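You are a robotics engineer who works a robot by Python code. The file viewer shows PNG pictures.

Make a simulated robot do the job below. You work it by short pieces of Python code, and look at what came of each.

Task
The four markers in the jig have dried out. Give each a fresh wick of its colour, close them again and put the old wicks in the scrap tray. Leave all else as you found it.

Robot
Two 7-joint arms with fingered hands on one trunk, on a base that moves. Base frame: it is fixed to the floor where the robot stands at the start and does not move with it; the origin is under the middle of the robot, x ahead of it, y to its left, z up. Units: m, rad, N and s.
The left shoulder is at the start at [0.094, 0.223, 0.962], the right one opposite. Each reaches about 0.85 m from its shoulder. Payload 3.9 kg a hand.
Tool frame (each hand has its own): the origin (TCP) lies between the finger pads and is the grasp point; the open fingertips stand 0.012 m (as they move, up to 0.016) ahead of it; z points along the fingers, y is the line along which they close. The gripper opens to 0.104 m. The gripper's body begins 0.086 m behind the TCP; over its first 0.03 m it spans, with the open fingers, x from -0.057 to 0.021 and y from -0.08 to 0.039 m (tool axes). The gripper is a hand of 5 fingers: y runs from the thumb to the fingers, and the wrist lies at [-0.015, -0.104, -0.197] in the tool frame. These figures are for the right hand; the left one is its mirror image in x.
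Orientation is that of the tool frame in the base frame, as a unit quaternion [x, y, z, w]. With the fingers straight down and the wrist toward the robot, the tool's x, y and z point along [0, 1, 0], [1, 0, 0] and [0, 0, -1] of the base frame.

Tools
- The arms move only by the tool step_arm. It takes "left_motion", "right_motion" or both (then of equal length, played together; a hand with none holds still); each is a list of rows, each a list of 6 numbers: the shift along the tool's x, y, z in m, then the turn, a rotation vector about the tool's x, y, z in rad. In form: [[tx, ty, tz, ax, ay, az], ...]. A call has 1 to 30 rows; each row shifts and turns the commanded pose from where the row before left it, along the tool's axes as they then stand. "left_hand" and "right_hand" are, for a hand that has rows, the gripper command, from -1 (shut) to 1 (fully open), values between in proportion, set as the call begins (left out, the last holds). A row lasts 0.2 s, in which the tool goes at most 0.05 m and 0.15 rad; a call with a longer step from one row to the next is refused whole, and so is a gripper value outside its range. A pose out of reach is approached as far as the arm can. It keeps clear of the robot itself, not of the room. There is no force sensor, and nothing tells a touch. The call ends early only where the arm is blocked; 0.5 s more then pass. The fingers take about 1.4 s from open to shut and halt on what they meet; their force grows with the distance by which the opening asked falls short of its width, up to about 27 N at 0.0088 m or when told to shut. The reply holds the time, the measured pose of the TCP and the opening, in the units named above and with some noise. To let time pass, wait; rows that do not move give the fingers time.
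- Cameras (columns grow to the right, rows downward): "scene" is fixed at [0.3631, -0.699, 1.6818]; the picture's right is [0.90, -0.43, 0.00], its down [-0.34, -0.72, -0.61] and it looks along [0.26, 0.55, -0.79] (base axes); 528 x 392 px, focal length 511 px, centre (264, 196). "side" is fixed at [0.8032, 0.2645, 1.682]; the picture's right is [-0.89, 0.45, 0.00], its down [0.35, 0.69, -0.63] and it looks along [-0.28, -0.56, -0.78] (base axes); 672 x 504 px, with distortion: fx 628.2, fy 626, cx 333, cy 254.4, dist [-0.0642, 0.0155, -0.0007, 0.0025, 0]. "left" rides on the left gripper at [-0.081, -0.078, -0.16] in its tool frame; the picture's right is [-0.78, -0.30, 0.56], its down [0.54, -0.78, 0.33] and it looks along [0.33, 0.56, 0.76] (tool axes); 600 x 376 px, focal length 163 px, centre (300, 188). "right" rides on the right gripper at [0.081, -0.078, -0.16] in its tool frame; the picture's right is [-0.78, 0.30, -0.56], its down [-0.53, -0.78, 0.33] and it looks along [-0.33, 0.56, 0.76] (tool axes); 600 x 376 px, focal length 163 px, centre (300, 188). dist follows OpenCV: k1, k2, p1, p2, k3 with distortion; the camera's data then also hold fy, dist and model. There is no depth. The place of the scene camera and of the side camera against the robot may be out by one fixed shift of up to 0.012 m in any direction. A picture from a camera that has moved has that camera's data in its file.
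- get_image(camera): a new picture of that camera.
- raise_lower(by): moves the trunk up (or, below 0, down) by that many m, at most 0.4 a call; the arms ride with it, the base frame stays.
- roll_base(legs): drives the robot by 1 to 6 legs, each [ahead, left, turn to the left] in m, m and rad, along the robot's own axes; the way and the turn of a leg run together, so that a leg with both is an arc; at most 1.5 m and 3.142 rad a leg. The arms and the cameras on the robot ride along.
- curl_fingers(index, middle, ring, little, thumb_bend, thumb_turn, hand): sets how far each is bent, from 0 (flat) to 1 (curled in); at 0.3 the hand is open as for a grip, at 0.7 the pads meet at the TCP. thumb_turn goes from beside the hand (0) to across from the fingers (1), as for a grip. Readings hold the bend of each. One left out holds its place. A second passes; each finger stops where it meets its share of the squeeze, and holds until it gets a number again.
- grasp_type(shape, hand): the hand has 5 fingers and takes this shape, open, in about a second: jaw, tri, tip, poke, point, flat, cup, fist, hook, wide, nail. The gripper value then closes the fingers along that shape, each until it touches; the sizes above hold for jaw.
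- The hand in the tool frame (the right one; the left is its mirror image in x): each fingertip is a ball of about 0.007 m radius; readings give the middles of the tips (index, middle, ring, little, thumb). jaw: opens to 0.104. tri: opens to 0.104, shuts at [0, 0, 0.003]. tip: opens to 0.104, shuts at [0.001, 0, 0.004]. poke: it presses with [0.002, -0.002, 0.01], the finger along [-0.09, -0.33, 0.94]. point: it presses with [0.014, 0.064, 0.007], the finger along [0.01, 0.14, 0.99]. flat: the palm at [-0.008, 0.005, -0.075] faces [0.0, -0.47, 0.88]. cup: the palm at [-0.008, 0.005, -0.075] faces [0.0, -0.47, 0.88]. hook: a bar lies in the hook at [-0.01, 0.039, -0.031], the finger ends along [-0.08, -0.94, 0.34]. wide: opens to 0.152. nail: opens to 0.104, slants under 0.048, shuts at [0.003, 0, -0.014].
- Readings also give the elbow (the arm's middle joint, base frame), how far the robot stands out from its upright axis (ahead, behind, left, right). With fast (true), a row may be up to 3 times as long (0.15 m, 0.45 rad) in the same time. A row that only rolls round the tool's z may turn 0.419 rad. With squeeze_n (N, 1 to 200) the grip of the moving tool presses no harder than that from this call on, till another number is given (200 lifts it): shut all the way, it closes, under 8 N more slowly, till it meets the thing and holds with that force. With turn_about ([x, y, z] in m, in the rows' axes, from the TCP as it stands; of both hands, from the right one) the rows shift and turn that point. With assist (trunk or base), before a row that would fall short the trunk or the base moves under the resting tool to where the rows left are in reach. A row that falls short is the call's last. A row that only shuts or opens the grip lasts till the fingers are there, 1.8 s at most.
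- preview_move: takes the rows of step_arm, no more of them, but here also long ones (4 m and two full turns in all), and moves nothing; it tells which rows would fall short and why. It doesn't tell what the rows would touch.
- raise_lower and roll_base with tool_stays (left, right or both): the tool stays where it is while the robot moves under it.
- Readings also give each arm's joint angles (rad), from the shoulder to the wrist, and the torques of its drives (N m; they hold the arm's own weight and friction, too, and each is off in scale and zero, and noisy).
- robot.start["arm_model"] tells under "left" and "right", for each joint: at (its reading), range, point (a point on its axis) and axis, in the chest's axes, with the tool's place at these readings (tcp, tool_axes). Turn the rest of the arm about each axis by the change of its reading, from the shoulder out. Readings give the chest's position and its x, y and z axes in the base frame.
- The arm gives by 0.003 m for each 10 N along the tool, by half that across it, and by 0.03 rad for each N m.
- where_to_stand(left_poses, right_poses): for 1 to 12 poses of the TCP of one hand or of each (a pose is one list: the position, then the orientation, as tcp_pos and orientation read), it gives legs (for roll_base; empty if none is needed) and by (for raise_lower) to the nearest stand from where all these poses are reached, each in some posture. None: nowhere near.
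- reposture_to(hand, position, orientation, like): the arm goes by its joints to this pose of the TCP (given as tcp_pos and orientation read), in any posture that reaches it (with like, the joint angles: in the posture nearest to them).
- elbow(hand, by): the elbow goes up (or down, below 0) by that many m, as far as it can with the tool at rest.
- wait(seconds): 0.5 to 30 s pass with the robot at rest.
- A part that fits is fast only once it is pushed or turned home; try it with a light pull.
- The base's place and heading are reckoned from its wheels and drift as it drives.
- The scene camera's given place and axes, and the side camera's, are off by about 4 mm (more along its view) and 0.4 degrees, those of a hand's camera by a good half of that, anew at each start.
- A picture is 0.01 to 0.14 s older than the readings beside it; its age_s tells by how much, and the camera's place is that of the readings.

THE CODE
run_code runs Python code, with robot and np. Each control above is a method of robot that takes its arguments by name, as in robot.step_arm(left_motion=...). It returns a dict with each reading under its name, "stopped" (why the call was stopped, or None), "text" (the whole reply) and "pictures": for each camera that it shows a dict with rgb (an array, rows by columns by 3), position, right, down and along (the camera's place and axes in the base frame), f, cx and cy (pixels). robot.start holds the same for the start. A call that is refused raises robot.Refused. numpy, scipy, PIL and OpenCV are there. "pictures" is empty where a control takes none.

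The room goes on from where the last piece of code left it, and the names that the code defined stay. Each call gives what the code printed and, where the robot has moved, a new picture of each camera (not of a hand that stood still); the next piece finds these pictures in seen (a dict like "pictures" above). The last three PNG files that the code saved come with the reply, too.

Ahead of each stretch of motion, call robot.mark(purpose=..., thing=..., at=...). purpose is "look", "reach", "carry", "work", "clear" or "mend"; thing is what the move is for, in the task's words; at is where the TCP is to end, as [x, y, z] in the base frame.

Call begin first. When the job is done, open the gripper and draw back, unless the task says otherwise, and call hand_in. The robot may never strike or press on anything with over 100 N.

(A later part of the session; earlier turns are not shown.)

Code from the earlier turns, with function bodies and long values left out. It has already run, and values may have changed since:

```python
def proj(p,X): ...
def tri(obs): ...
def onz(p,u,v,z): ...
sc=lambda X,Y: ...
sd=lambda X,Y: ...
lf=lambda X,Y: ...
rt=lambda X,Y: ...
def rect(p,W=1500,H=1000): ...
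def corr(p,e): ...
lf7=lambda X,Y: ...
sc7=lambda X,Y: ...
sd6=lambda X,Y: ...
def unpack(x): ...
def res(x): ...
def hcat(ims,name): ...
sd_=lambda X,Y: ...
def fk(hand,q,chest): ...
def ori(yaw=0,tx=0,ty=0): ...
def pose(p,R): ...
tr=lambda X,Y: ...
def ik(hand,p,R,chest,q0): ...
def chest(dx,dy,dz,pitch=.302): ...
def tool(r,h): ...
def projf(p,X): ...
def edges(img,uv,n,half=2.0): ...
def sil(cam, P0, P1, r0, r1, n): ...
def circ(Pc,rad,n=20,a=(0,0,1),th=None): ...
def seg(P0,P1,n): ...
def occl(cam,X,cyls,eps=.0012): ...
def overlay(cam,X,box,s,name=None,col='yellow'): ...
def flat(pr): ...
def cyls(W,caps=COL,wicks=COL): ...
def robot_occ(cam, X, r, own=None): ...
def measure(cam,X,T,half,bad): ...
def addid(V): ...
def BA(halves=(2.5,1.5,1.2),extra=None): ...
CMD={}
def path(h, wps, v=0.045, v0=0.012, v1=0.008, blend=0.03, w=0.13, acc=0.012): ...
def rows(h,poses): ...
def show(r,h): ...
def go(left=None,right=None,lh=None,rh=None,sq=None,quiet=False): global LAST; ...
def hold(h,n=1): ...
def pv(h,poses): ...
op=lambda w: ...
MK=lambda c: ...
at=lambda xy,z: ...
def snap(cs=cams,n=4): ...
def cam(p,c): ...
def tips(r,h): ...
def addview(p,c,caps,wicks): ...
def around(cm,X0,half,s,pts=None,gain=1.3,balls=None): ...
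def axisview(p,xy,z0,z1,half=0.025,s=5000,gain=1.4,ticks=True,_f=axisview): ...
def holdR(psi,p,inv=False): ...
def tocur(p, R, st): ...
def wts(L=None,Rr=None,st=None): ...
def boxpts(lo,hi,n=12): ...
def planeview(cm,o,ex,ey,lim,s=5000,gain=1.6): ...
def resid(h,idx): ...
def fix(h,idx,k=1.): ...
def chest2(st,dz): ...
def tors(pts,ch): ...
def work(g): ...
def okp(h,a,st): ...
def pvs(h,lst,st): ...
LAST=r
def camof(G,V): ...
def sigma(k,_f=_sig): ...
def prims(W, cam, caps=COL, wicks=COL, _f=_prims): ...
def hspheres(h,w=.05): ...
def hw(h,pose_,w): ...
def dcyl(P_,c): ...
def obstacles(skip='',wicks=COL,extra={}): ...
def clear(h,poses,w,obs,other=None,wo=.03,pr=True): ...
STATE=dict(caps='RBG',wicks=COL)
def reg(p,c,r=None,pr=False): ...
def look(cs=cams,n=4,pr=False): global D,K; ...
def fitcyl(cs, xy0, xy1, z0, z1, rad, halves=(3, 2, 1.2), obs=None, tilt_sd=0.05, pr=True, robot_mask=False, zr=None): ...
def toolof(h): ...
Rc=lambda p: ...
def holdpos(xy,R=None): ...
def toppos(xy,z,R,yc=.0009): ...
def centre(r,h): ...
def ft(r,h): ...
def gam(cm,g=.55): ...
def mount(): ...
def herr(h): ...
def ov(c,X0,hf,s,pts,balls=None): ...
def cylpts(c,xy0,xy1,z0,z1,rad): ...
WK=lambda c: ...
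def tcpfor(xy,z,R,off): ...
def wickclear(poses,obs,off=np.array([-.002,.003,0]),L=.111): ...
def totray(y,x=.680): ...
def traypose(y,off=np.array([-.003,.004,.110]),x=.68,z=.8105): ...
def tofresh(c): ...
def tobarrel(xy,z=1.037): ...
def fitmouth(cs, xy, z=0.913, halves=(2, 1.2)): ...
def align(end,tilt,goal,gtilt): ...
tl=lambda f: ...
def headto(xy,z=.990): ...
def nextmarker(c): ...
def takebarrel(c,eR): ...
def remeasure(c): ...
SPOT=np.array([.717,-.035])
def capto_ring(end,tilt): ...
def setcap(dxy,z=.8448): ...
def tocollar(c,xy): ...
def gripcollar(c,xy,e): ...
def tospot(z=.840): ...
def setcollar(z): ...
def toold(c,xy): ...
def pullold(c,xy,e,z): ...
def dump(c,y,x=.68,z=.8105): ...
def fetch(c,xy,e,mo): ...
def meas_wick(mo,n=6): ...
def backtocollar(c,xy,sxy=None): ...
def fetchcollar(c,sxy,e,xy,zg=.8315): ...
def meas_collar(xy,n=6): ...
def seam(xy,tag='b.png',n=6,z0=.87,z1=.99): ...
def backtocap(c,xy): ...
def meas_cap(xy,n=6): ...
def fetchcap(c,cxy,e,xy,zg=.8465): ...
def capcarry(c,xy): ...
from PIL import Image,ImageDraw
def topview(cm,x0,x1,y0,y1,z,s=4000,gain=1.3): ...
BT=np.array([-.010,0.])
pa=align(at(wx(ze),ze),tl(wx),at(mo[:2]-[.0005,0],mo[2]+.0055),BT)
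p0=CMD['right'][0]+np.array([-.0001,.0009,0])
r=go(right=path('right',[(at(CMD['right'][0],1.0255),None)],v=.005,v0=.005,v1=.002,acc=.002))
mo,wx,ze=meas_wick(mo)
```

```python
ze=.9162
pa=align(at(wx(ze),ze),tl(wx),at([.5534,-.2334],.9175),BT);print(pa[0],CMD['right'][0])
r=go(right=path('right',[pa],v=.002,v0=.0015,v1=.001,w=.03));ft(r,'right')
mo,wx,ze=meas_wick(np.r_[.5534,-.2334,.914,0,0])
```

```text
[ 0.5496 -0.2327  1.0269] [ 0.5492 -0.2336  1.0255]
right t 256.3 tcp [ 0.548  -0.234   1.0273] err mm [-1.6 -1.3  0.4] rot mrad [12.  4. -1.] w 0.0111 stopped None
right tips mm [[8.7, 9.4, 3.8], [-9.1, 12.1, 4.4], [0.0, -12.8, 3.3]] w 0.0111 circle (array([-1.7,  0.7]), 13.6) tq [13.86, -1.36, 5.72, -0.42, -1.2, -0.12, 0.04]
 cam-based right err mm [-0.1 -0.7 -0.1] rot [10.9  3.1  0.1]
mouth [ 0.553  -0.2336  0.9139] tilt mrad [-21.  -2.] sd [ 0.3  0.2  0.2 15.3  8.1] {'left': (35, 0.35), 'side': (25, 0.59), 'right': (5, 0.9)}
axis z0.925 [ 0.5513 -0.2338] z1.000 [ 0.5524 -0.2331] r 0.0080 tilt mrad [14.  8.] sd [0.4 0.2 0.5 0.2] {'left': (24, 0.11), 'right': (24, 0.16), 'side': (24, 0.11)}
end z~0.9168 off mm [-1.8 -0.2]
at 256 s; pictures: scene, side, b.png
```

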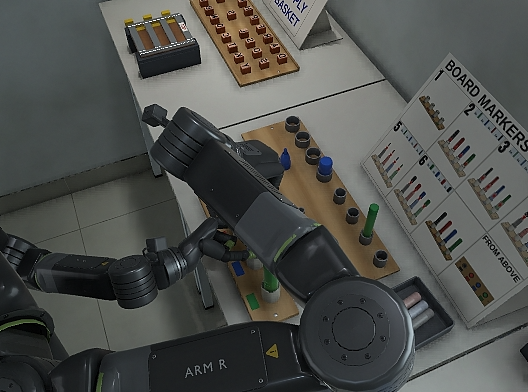

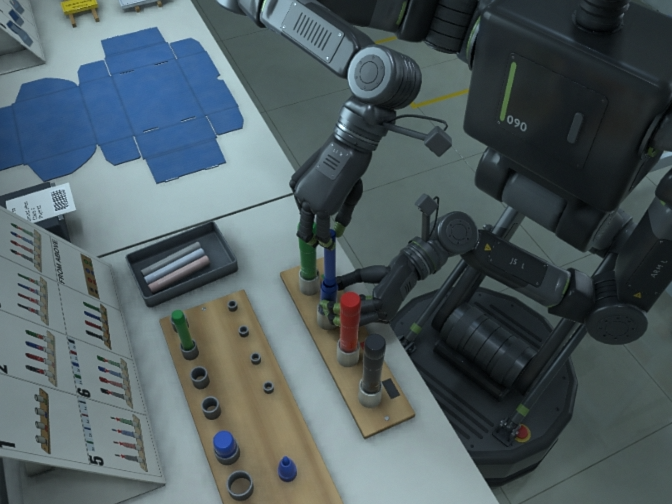

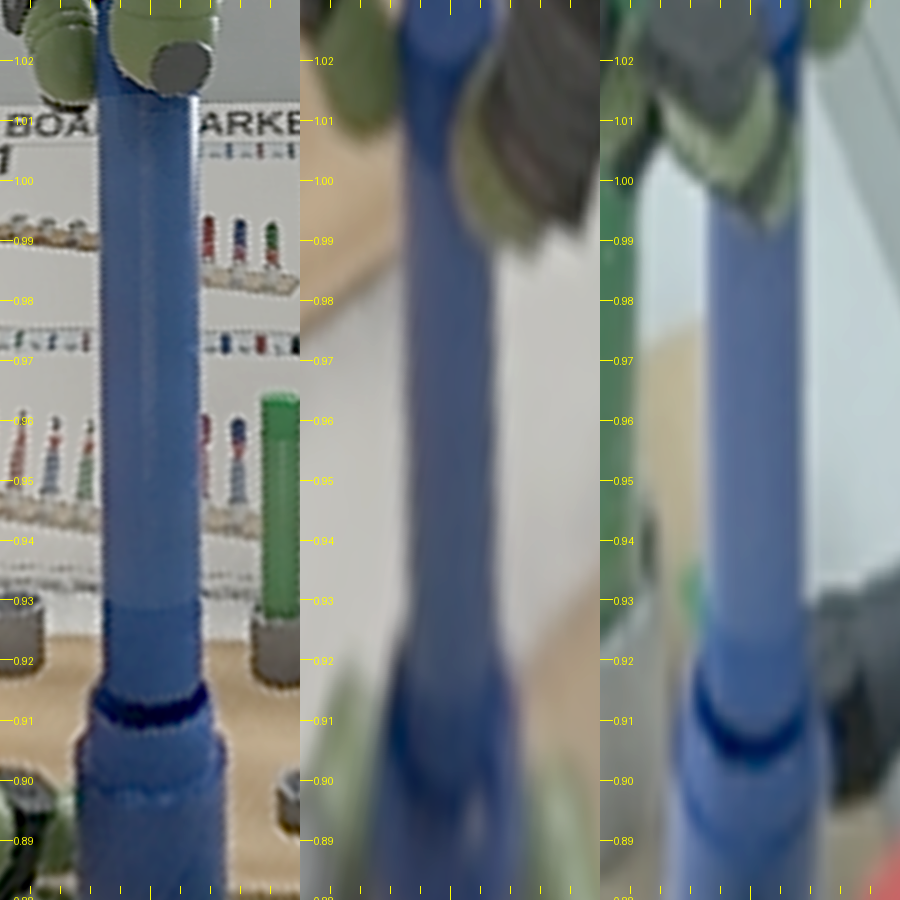

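```python
r=go(right=path('right',[(CMD['right'][0]+[.0013,.0002,-.0015],None)],v=.001,v0=.001,v1=.001));ft(r,'right')
mo,wx,ze=meas_wick(np.r_[.5533,-.2335,.914,0,0])
```

```text
right t 257.3 tcp [ 0.5508 -0.2323  1.026 ] err mm [-0.1  0.2  0.6] rot mrad [12.  4. -1.] w 0.0111 stopped None
right tips mm [[8.6, 9.8, 4.2], [-9.0, 13.0, 3.9], [0.4, -12.4, 2.4]] w 0.0111 circle (array([-2.1,  1.1]), 13.7) tq [13.52, -1.49, 5.7, -0.49, -1.11, -0.1, 0.01]
 cam-based right err mm [ 0.4 -0.7  0.2] rot [10.4  2.6 -0.8]
mouth [ 0.5535 -0.2336  0.9137] tilt mrad [-30.   1.] sd [ 0.3  0.2  0.3 14.3  8.2] {'left': (36, 0.34), 'side': (22, 0.28), 'right': (4, 0.66)}
axis z0.924 [ 0.5525 -0.2331] z0.999 [ 0.5539 -0.2328] r 0.0080 tilt mrad [19.  4.] sd [0.4 0.2 0.5 0.2] {'left': (24, 0.21), 'right': (24, 0.15), 'side': (24, 0.1)}
end z~0.9156 off mm [-1.1  0.4]
at 257 s; pictures: scene, side, b.png
```

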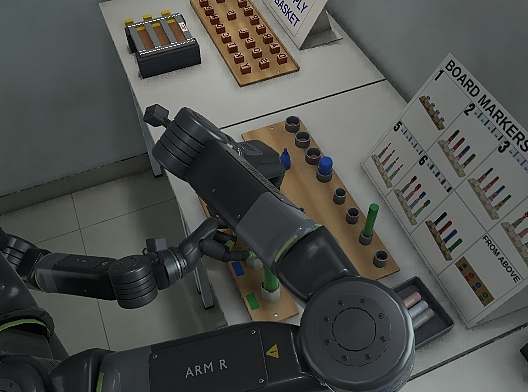

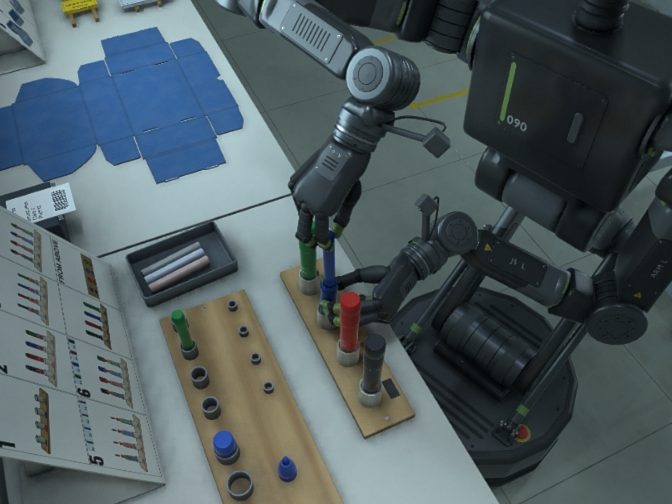

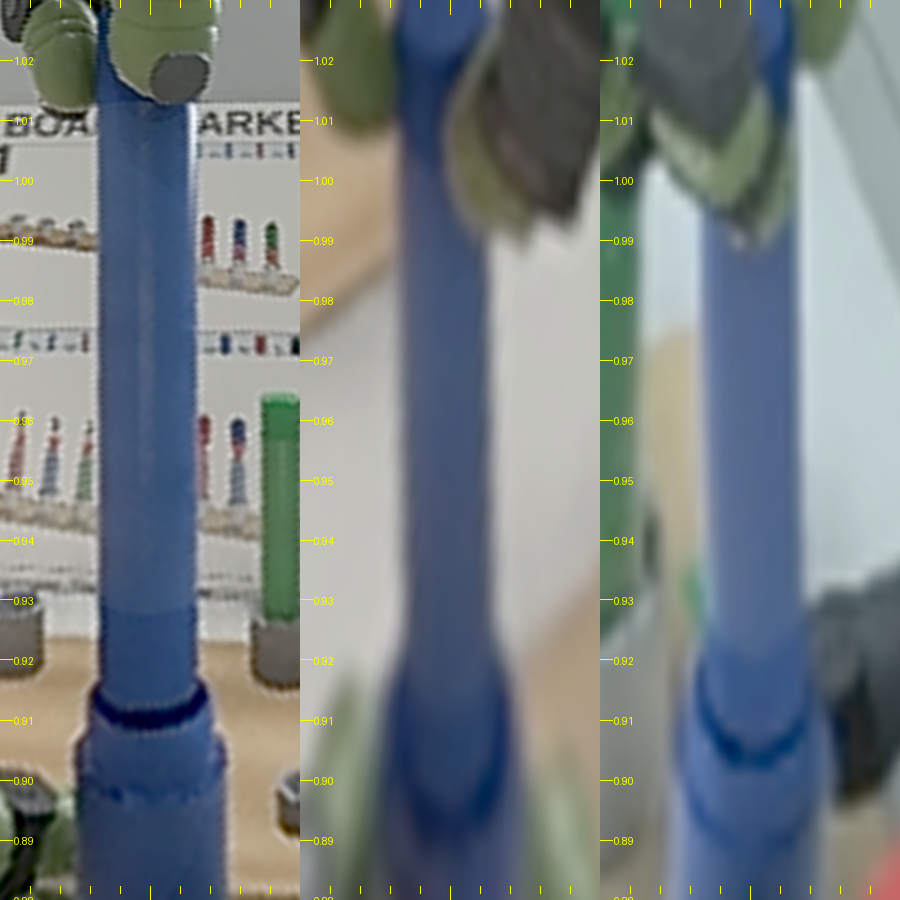

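```python
robot.mark(purpose="carry",thing="fresh blue wick",at=at(CMD['right'][0],.928).tolist())
p0=CMD['right'][0]+np.array([.0004,-.0003,0])
r=go(right=path('right',[(p0-[0,0,.0004],None),(p0-[0,0,.0065],None)],v=.002,v0=.001,v1=.002,blend=.0002,acc=.001));ft(r,'right')
look(['left','right','side'],n=3);e=herr('right')
hcat([axisview(gam(K[k]),mo[:2],.88,1.03,half=.025,s=6000,gain=1.1) for k in('left','right','side')],'b.png')
```

```text
right t 258.6 tcp [ 0.5512 -0.2342  1.0189] err mm [-0.1 -1.4 -0. ] rot mrad [12.  4. -1.] w 0.0121 stopped None
right tips mm [[8.3, 9.2, 4.2], [-8.7, 12.1, 4.1], [0.2, -13.0, 1.4]] w 0.0121 circle (array([-2. ,  0.4]), 13.5) tq [13.42, -2.08, 5.58, -0.32, -1.21, 0.0, 0.06]
 cam-based right err mm [ 0.2 -0.3 -0.6] rot [10.3  2.9 -0.5]
at 259 s; pictures: scene, right, side, b.png
```

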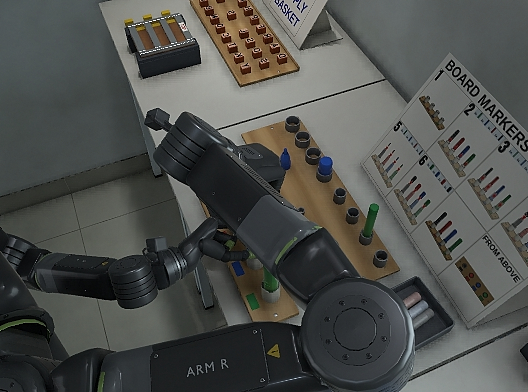

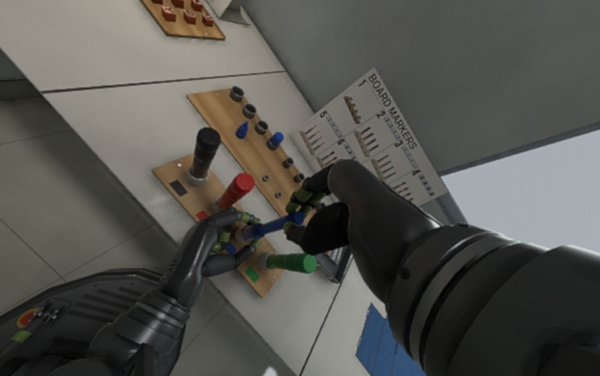

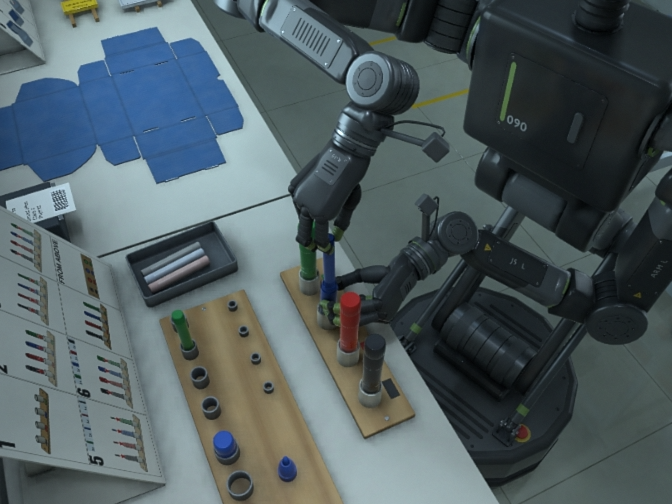

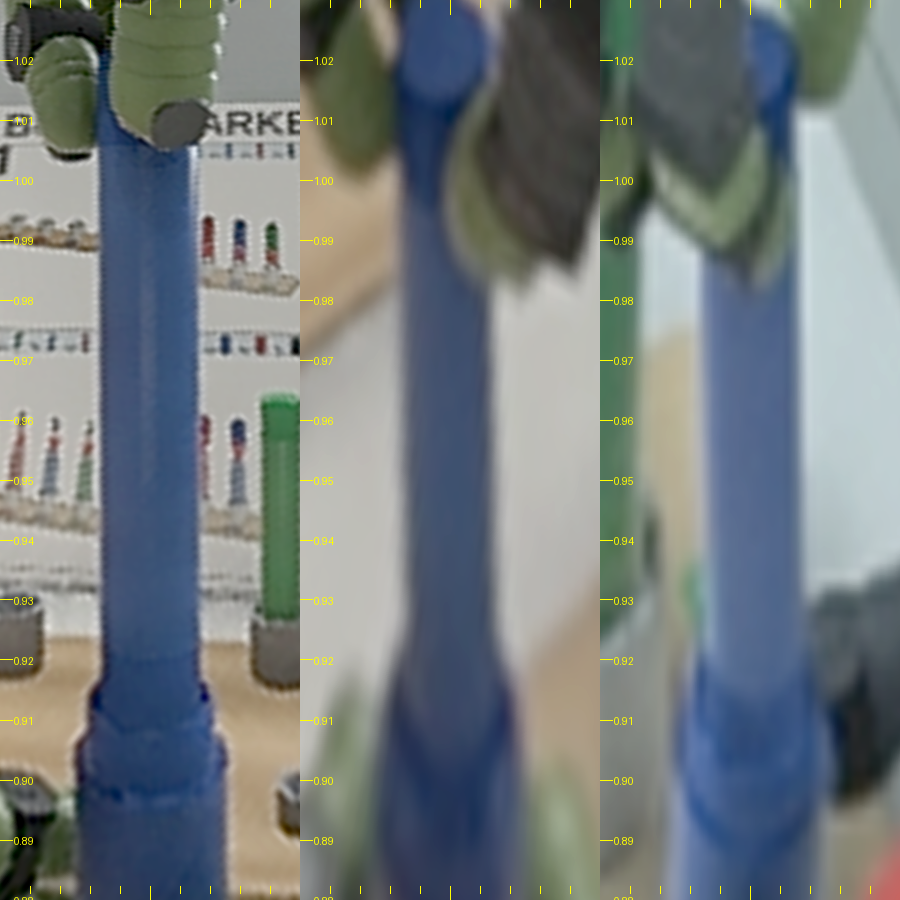

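```python
p0=CMD['right'][0];_,Ra=align(p0,np.array([.015,.004]),p0,np.array([-.005,0]))
r=go(right=path('right',[(at(p0[:2]+[-.0015,-.0003],.99),Ra),(at(p0[:2]+[-.001,-.0003],.935),Ra)],v=.012,v0=.004,v1=.004,acc=.004,blend=.005));ft(r,'right')
e=herr
if abs(r['right_tcp_pos'][2]-.935)<.003:
    r=go(right=path('right',[(at(CMD['right'][0],.9278),None)],v=.004,v0=.004,v1=.002));ft(r,'right')
look(['left','right','side'],n=3);e=herr('right')
hcat([axisview(gam(K[k]),mo[:2],.87,.97,half=.025,s=7000,gain=1.1) for k in('left','right','side')],'b.png')
```

```text
right t 261.0 tcp [ 0.5512 -0.233   0.934 ] err mm [ 0.9  0.1 -1. ] rot mrad [ 2. -2. -2.] w 0.0123 stopped None
right tips mm [[8.3, 10.4, 2.7], [-8.7, 11.9, 3.1], [0.2, -13.0, 1.4]] w 0.0123 circle (array([-1.1,  0.6]), 13.6) tq [14.43, -1.32, 5.68, 0.34, -1.24, 0.05, 0.02]
right t 261.7 tcp [ 0.5513 -0.2329  0.928 ] err mm [1.  0.2 0.2] rot mrad [ 4. -3. -2.] w 0.0112 stopped None
right tips mm [[8.7, 10.2, 3.2], [-9.0, 11.7, 3.3], [-0.2, -12.8, 3.4]] w 0.0112 circle (array([-1. ,  0.7]), 13.6) tq [13.68, -0.9, 5.32, 0.67, -1.19, -0.01, 0.04]
 cam-based right err mm [0.5 0.3 0.1] rot [ 6.6 -4.  -1.1]
at 262 s; pictures: scene, right, side, b.png
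```

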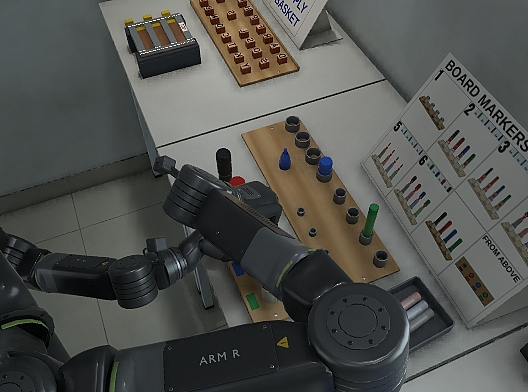

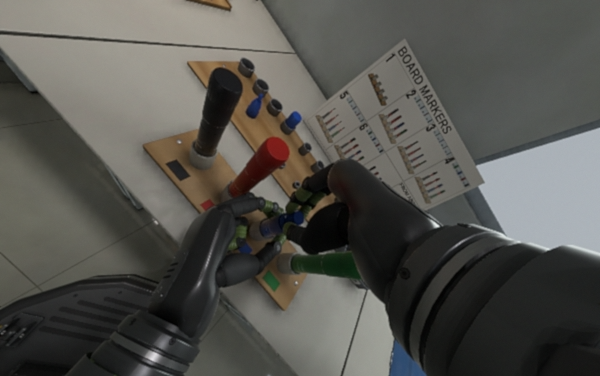

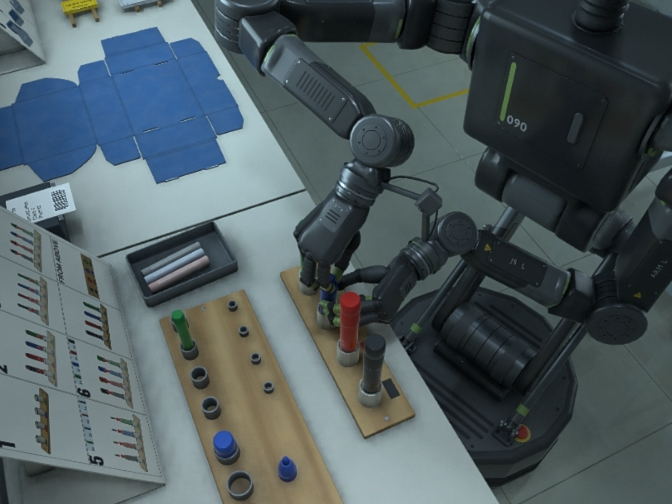

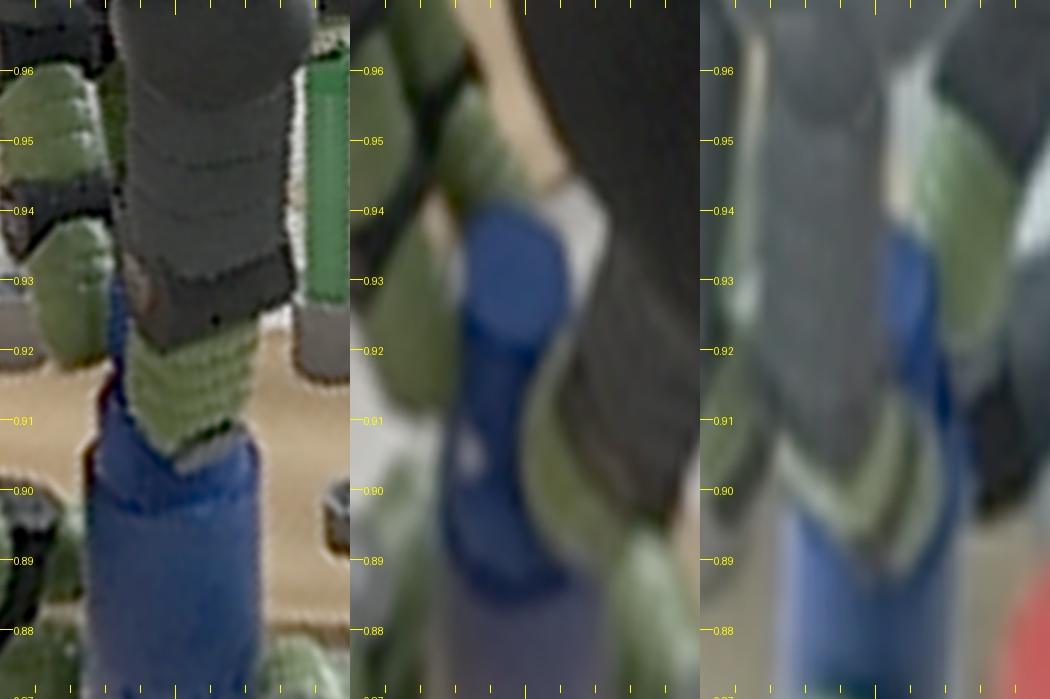

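```python
xyB=np.array([.5537,-.2335])
cx,cx2,eR=backtocollar('B',xyB,SPOT+[.0008,-.0005])
```

```text
right t 263.2 tcp [ 0.5512 -0.233   0.9276] err mm [ 0.9  0.1 -0.2] rot mrad [ 4. -3. -2.] w 0.0379 stopped None
right 12 rows; clearance mm [('old', 7, 0), ('markerG', 23, 0), ('markerR', 34, 0), ('hand', 36, 0)]
right t 266.9 tcp [ 0.7161 -0.0373  0.8708] err mm [ 0.1 -0.9  2.8] rot mrad [ 2. -1. -1.] w 0.0381 stopped None
 cam-based right err mm [-0.2  0.6  1.3] rot [ 0.6 -1.8 -2.4]
axis z0.806 [ 0.7182 -0.0352] z0.819 [ 0.7182 -0.0352] r 0.0126 tilt mrad [0. 0.] sd [0.2 0.2 0.2 0.2] {'right': (22, 0.1), 'side': (12, 0.03), 'scene': (0, None)}
axis z0.821 [ 0.7174 -0.0333] z0.835 [ 0.7174 -0.0333] r 0.0110 tilt mrad [ 0. -0.] sd [0.3 0.4 0.3 0.4] {'right': (15, 0.28), 'side': (12, 0.02), 'scene': (0, None)}
at 267 s; pictures: scene, right, side, a.png, b.png
```

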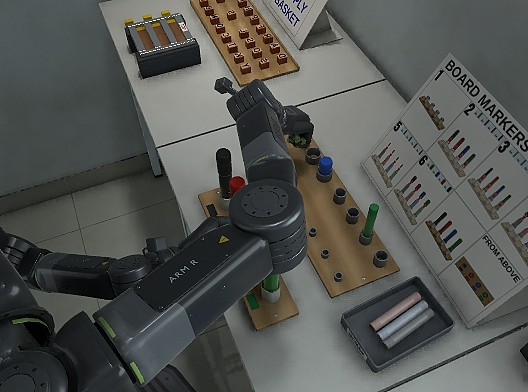

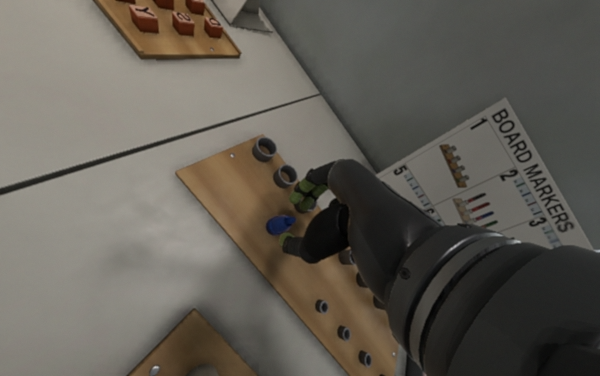

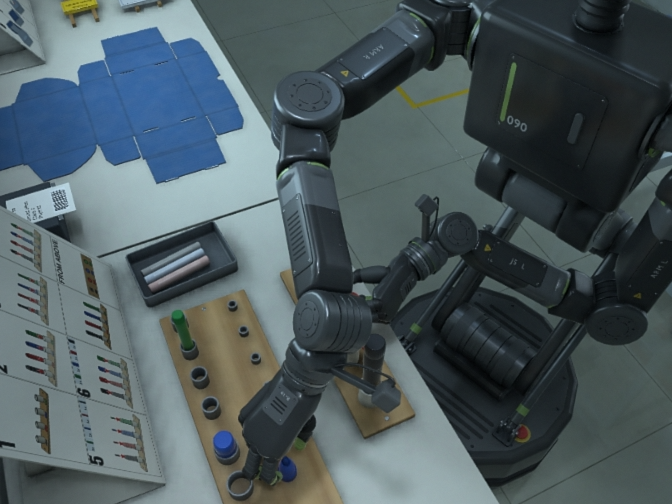

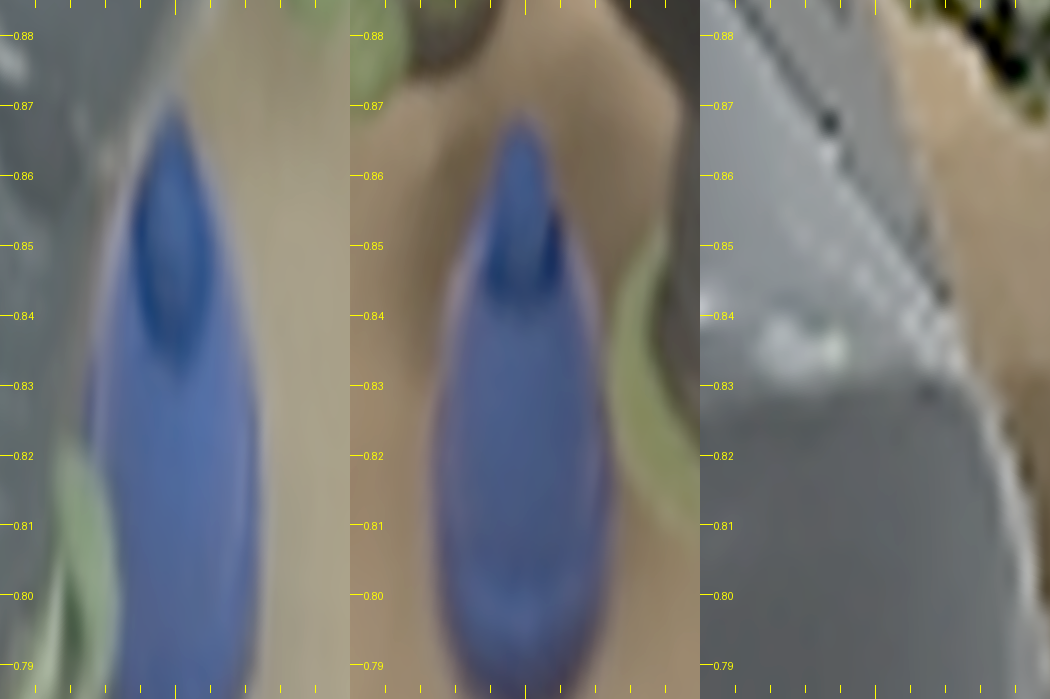

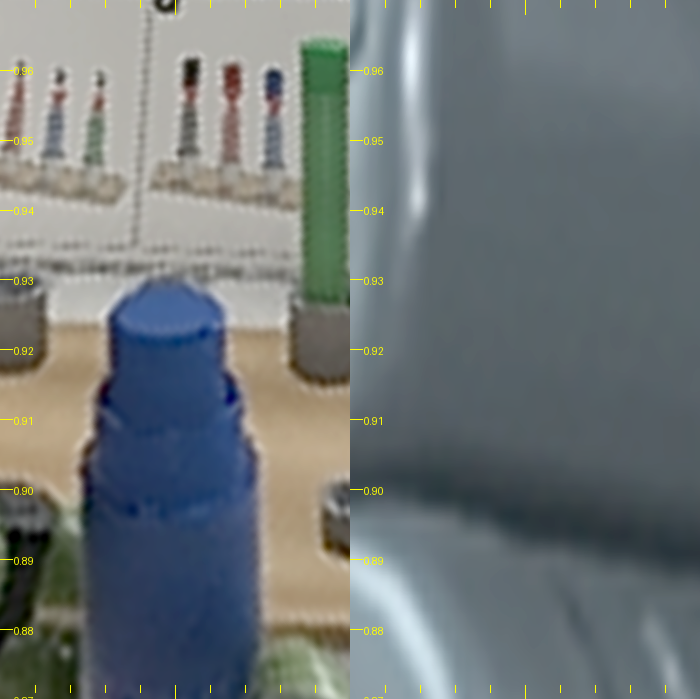

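```python
xyB=np.array([.5537,-.2329])
bx,cx,zb=fetchcollar('B',np.array([.7181,-.0350]),eR*.5+np.array([.0004,0,0]),xyB)
```

```text
right t 267.9 tcp [ 0.7169 -0.0368  0.8314] err mm [ 0.9 -0.6 -0.1] rot mrad [ 2. -1. -1.] w 0.0381 stopped None
right t 269.4 tcp [ 0.7166 -0.0369  0.8311] err mm [ 0.6 -0.7 -0.4] rot mrad [ 0. -3. -1.] w 0.017 stopped None
right tips mm [[8.4, 13.2, 2.7], [-8.8, 15.2, 4.3], [-0.8, -15.2, 1.4]] w 0.017 circle (array([-1.8,  0.8]), 16.0) tq [18.69, -1.79, 4.49, 0.3, -0.55, -0.27, 0.0]
right 14 rows; clearance mm [('table', 21, 0), ('cap', 23, 0), ('markerK', 25, 0), ('old', 27, 13)]
  wick clearance [('old', 6, 13), ('markerR', 49, 10), ('markerG', 54, 12)]
right t 273.5 tcp [ 0.5533 -0.2326  0.9665] err mm [1.4 1.2 0.5] rot mrad [ 2.  6. -4.] w 0.016 stopped None
right tips mm [[9.0, 11.4, 3.2], [-8.1, 15.6, 4.0], [-0.8, -15.4, 3.2]] w 0.016 circle (array([-2.7,  0.5]), 16.0) tq [13.38, -2.07, 6.0, -0.1, -1.06, 0.01, 0.07]
 cam-based right err mm [ 0.9  0.6 -0.4] rot [ 3.3  4.4 -1.5]
axis z0.878 [ 0.5546 -0.234 ] z0.902 [ 0.5544 -0.2339] r 0.0125 tilt mrad [-8.  4.] sd [0.3 0.2 0.2 0.2] {'left': (23, 0.12), 'right': (21, 0.18), 'side': (22, 0.13)}
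axis z0.939 [ 0.5534 -0.2329] z0.952 [ 0.5534 -0.2332] r 0.0126 tilt mrad [  2. -20.] sd [0.3 0.1 0.3 0.1] {'left': (24, 0.05), 'right': (12, 0.04), 'side': (15, 0.13)}
bottom z~0.9381 off mm [-0.9  0.9] tool says [ 0.5545 -0.2323  0.9381]
at 274 s; pictures: scene, right, side, b.png
```

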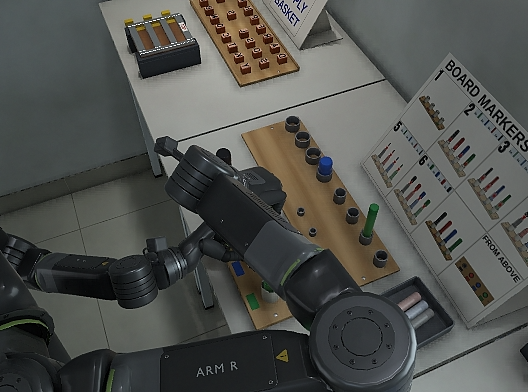

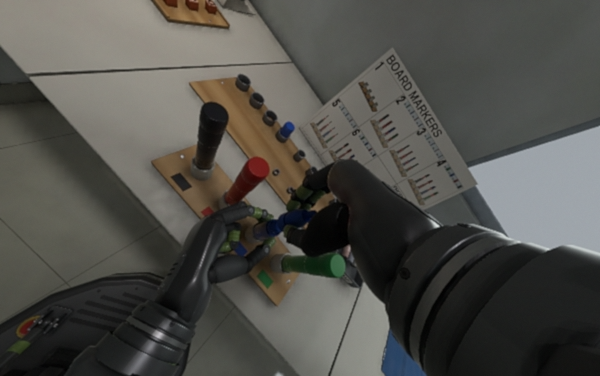

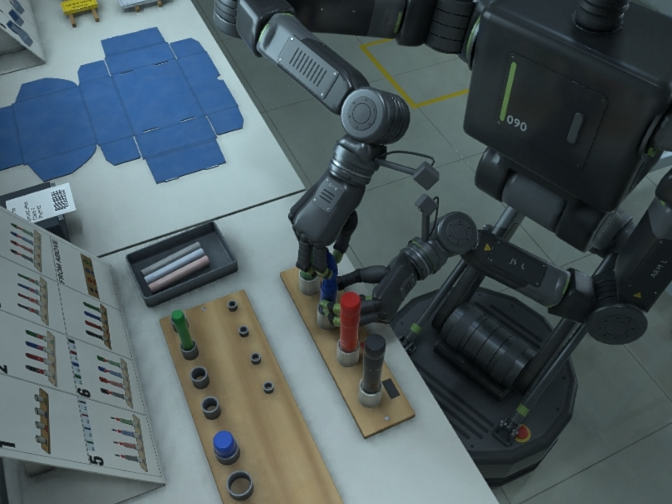

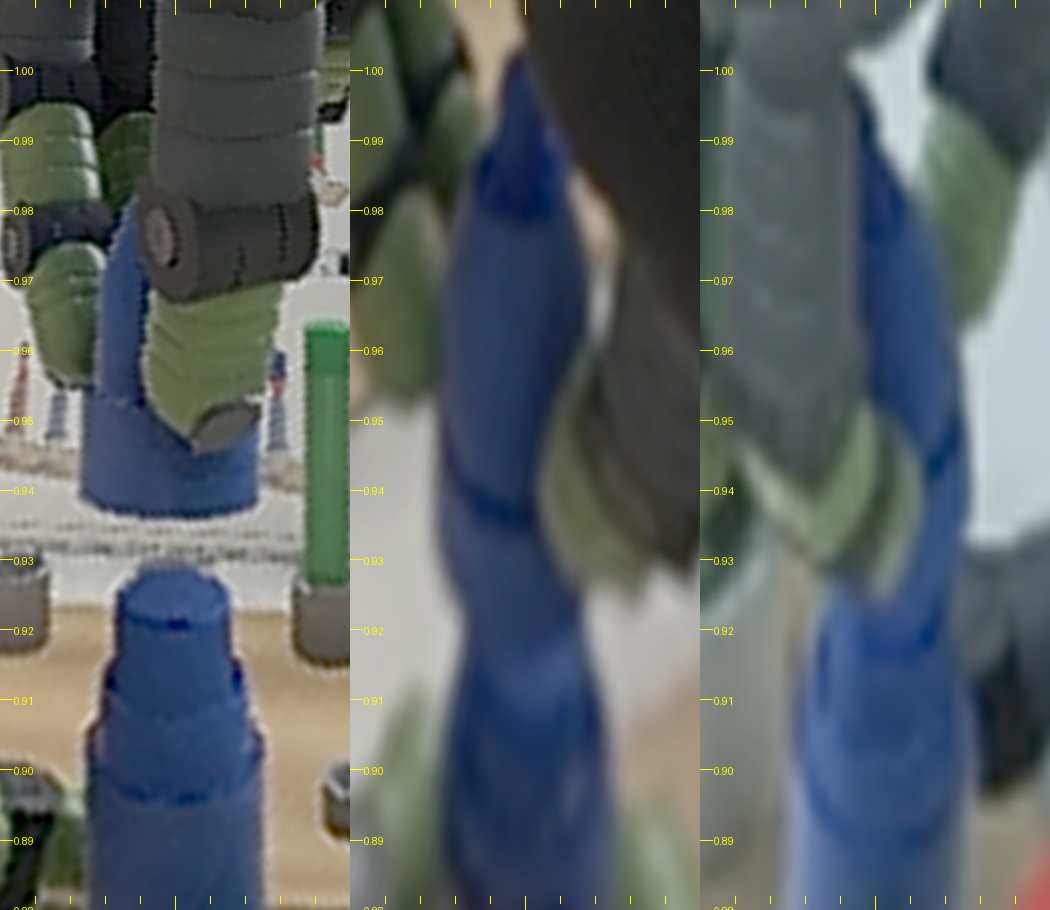

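```python
def ringsview(cm,x,half=.03,s=7000):
    # overlay model rings on an enlarged crop
    a=np.r_[x[3:5],1.];a/=np.linalg.norm(a);u=np.cross(a,[0,1,0]);u/=np.linalg.norm(u);v=np.cross(a,u);th=np.linspace(0,2*np.pi,36,endpoint=False);P=[]
    for h,r_ in[(0,.0125),(.0155,.0125),(.031,.0107),(.045,.0063),(.055,.0036),(.061,.0003)]:
        P.append(x[:3]+a*h+r_*(np.cos(th)[:,None]*u+np.sin(th)[:,None]*v))
    P=np.concatenate(P);uv=projf(cm,P);c0=uv.mean(0);hw_=int(np.abs(uv-c0).max()+8);sc=max(1,int(260/hw_));x0,y0=int(c0[0])-hw_,int(c0[1])-hw_
    im=Image.fromarray(np.clip(gam(cm)['rgb'].astype(float)*1.15,0,255).astype(np.uint8)).crop((x0,y0,x0+2*hw_,y0+2*hw_)).resize((2*hw_*sc,2*hw_*sc),Image.BICUBIC);d=ImageDraw.Draw(im)
    for p in uv: q=(p-[x0,y0]+.5)*sc;d.ellipse([q[0]-1,q[1]-1,q[0]+1,q[1]+1],fill='yellow')
    return im
x=np.r_[cx(.939),.939,0,-.02]
hcat([ringsview(K[k],x) for k in('left','right','side')],'a.png')
```

```text
at 274 s; pictures: a.png
```

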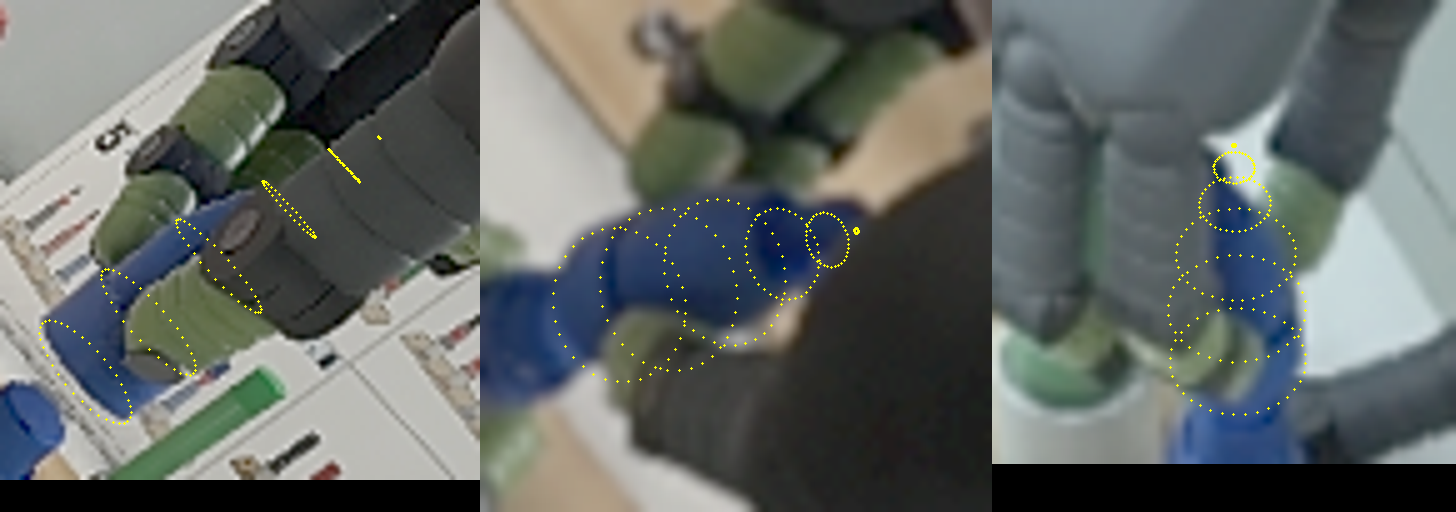

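```python
def fitcollar(x0,cs=('left','right','side'),halves=(4,3,2,1.2),pr=True):
    x=np.array(x0,float);x00=x.copy();sg=np.array([.003,.003,.0015,.08,.08])
    def pts(x,c):
        a=np.r_[x[3:5],1.];a/=np.linalg.norm(a);f=lambda h:x[:3]+a*h
        out=[sil(K[c],f(.001),f(.0145),.0125,.0125,6),sil(K[c],f(.019),f(.031),.0108,.0108,5),sil(K[c],f(.035),f(.044),.0098,.0067,4),sil(K[c],f(.049),f(.055),.0038,.0036,3)]
        return np.concatenate([p for p,_ in out]),np.concatenate([t for _,t in out])
    P_,R_=toolof('right');tips=[P_+R_@np.array(p) for p in LAST['right_fingertips']]
    def occ(c,X):
        o=K[c]['position'];d=X-o;L=np.linalg.norm(d,axis=1);d=d/L[:,None];bad=np.zeros(len(X),bool)
        for i in(0,1,4):
            b=P_+R_@(np.array(LAST['right_fingertips'][i])+([0,.022,-.045] if i<4 else [0,-.016,-.045]))
            for t in np.linspace(0,1,12):
                q=tips[i]+t*(b-tips[i])-o;s_=np.clip(d@q,0,L+.004);bad|=np.linalg.norm(q-s_[:,None]*d,axis=1)<.0085+.002*t
        return bad
    for half in halves:
        M={c:measure(K[c],*pts(x,c),half,occ(c,pts(x,c)[0])) for c in cs}
        f=lambda x:[((projf(K[c],pts(x,c)[0][M[c][0]])-M[c][1][M[c][0]])*M[c][2][M[c][0]]).sum(1) for c in cs]
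        for it in range(3):
            r0=np.concatenate(f(x));J=np.stack([(np.concatenate(f(x+np.eye(5)[i]*1e-5))-r0)/1e-5 for i in range(5)],1)
            w=1/(1+(r0/(half/3))**2)/.5**2;H=J.T@(J*w[:,None])+np.diag(1/sg**2);x=x-np.linalg.solve(H,J.T@(w*r0)+(x-x00)/sg**2)
    if pr: print('collar',x[:3],'tilt',np.round(x[3:]*1e3),'sd',np.round(np.sqrt(np.diag(np.linalg.inv(H)))*1e3,1),{c:(len(a),round(float(np.median(np.abs(a))),2)) for c,a in zip(cs,f(x)) if len(a)})
    return x
for t in([0,-.02],[.05,-.01],[.09,0]): xc=fitcollar(np.r_[.5534,-.2329,.939,t])
hcat([ringsview(K[k],xc) for k in('left','right','side')],'a.png')
```

```text
collar [ 0.5529 -0.2328  0.939 ] tilt [ 85. -25.] sd [ 0.4  0.2  1.5 10.8  5.6] {'left': (16, 0.1), 'right': (12, 0.44), 'side': (16, 0.2)}
collar [ 0.5529 -0.2328  0.939 ] tilt [ 89. -23.] sd [ 0.4  0.2  1.5 11.   5.7] {'left': (15, 0.09), 'right': (13, 0.45), 'side': (16, 0.24)}
collar [ 0.5528 -0.2328  0.939 ] tilt [ 91. -23.] sd [ 0.4  0.2  1.5 11.   5.7] {'left': (15, 0.09), 'right': (13, 0.43), 'side': (16, 0.25)}
at 274 s; pictures: a.png
```

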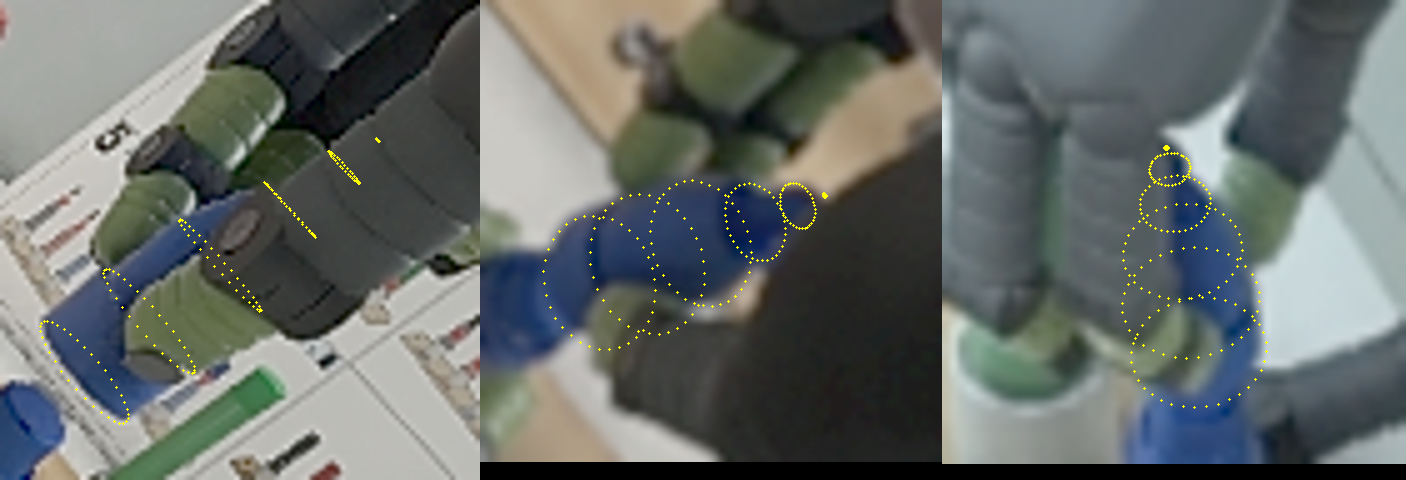

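```python
xyB=bx(.915)-[.0003,0];print(xyB)
pa=align(xc[:3],np.array([.085,-.024]),at(xyB,.932),np.array([-.006,.002]));print(pa[0],CMD['right'][0])
pl=path('right',[pa,(pa[0]-[0,0,.0145],None)],v=.006,v0=.003,v1=.003,blend=.002,acc=.003,w=.05)
clear('right',pl,.016,obstacles('B',wicks=STATE['wicks']))
r=go(right=pl);ft(r,'right')
def meas_collar2(xy,zb,t0=(0,0),n=6):
    look(['left','right','side'],n=n);e=herr('right')
    bx=fitcyl(['left','right','side'],xy,xy,.878,.902,.0123,tilt_sd=.015,zr={'right':(.885,.902),'side':(.88,.90)})
    xc=fitcollar(np.r_[xy,zb,t0]);print('off mm',np.round((xc[:2]-bx(.912))*1e3,1))
    hcat([axisview(gam(K[k]),bx(.912),.88,1.01,half=.025,s=7000,gain=1.1) for k in('left','right','side')],'b.png')
    return bx,xc
bx,xc=meas_collar2(xyB,.9175)
```

```text
[ 0.554  -0.2338]
[ 0.5506 -0.2341  0.9588] [ 0.5519 -0.2338  0.966 ]
right 5 rows; clearance mm [('markerG', 22, 4), ('markerR', 36, 4), ('hand', 40, 4), ('sleeveB', 87, 4)]
right t 275.0 tcp [ 0.5511 -0.2334  0.9443] err mm [ 0.5  0.7 -0. ] rot mrad [ 4.  1. -0.] w 0.016 stopped None
right tips mm [[9.0, 11.4, 3.2], [-8.8, 15.2, 4.1], [0.0, -16.2, 3.1]] w 0.016 circle (array([-2.7, -0. ]), 16.4) tq [13.67, -0.81, 5.43, 0.69, -1.31, -0.02, 0.05]
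 cam-based right err mm [ 0.5  0.4 -0.6] rot [ 5.4 -1.7 -1.7]
axis z0.878 [ 0.5547 -0.2339] z0.902 [ 0.5545 -0.2338] r 0.0125 tilt mrad [-11.   2.] sd [0.2 0.2 0.2 0.1] {'left': (22, 0.14), 'right': (20, 0.14), 'side': (22, 0.12)}
collar [ 0.5564 -0.2341  0.9175] tilt [-51.  18.] sd [ 0.5  0.2  1.5 12.4  7. ] {'left': (11, 0.27), 'right': (12, 0.22), 'side': (14, 0.26)}
off mm [ 2.1 -0.2]
at 275 s; pictures: scene, right, side, b.png
```

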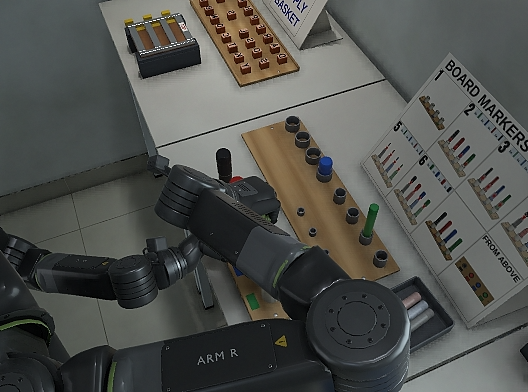

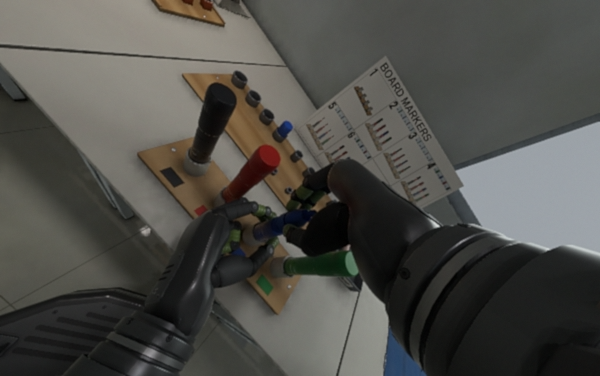

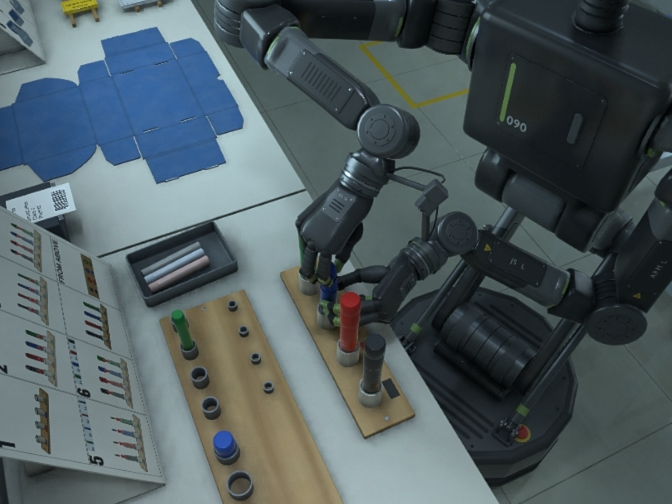

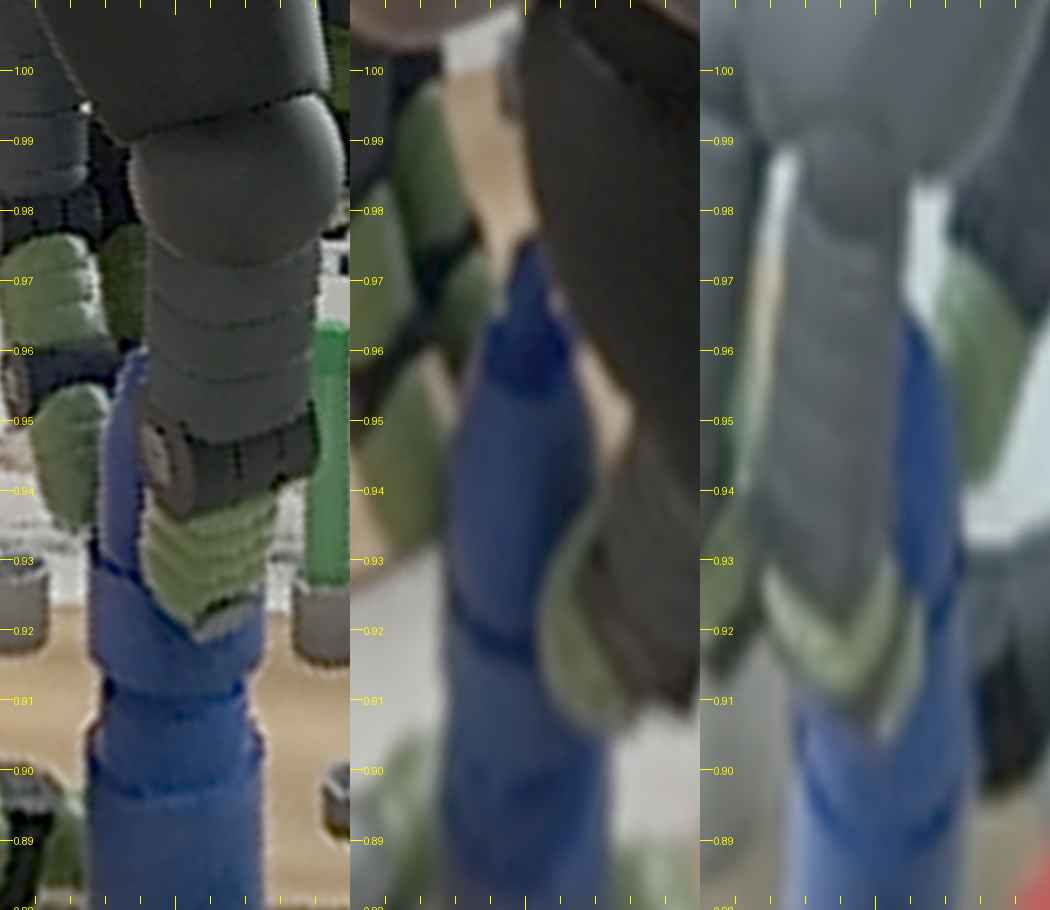

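```python
xa=np.r_[bx(.912),.9165,-.01,.002]
hcat([ringsview(K[k],xc) for k in('left','right','side')],'a.png')
hcat([ringsview(K[k],xa) for k in('left','right','side')],'b.png')
x2=fitcollar(xa,halves=(1.5,1.2))
```

```text
collar [ 0.5539 -0.2341  0.9165] tilt [-2. 19.] sd [ 0.4  0.2  1.5 12.2  5.9] {'left': (12, 0.07), 'right': (14, 0.19), 'side': (17, 0.32)}
at 275 s; pictures: a.png, b.png
```

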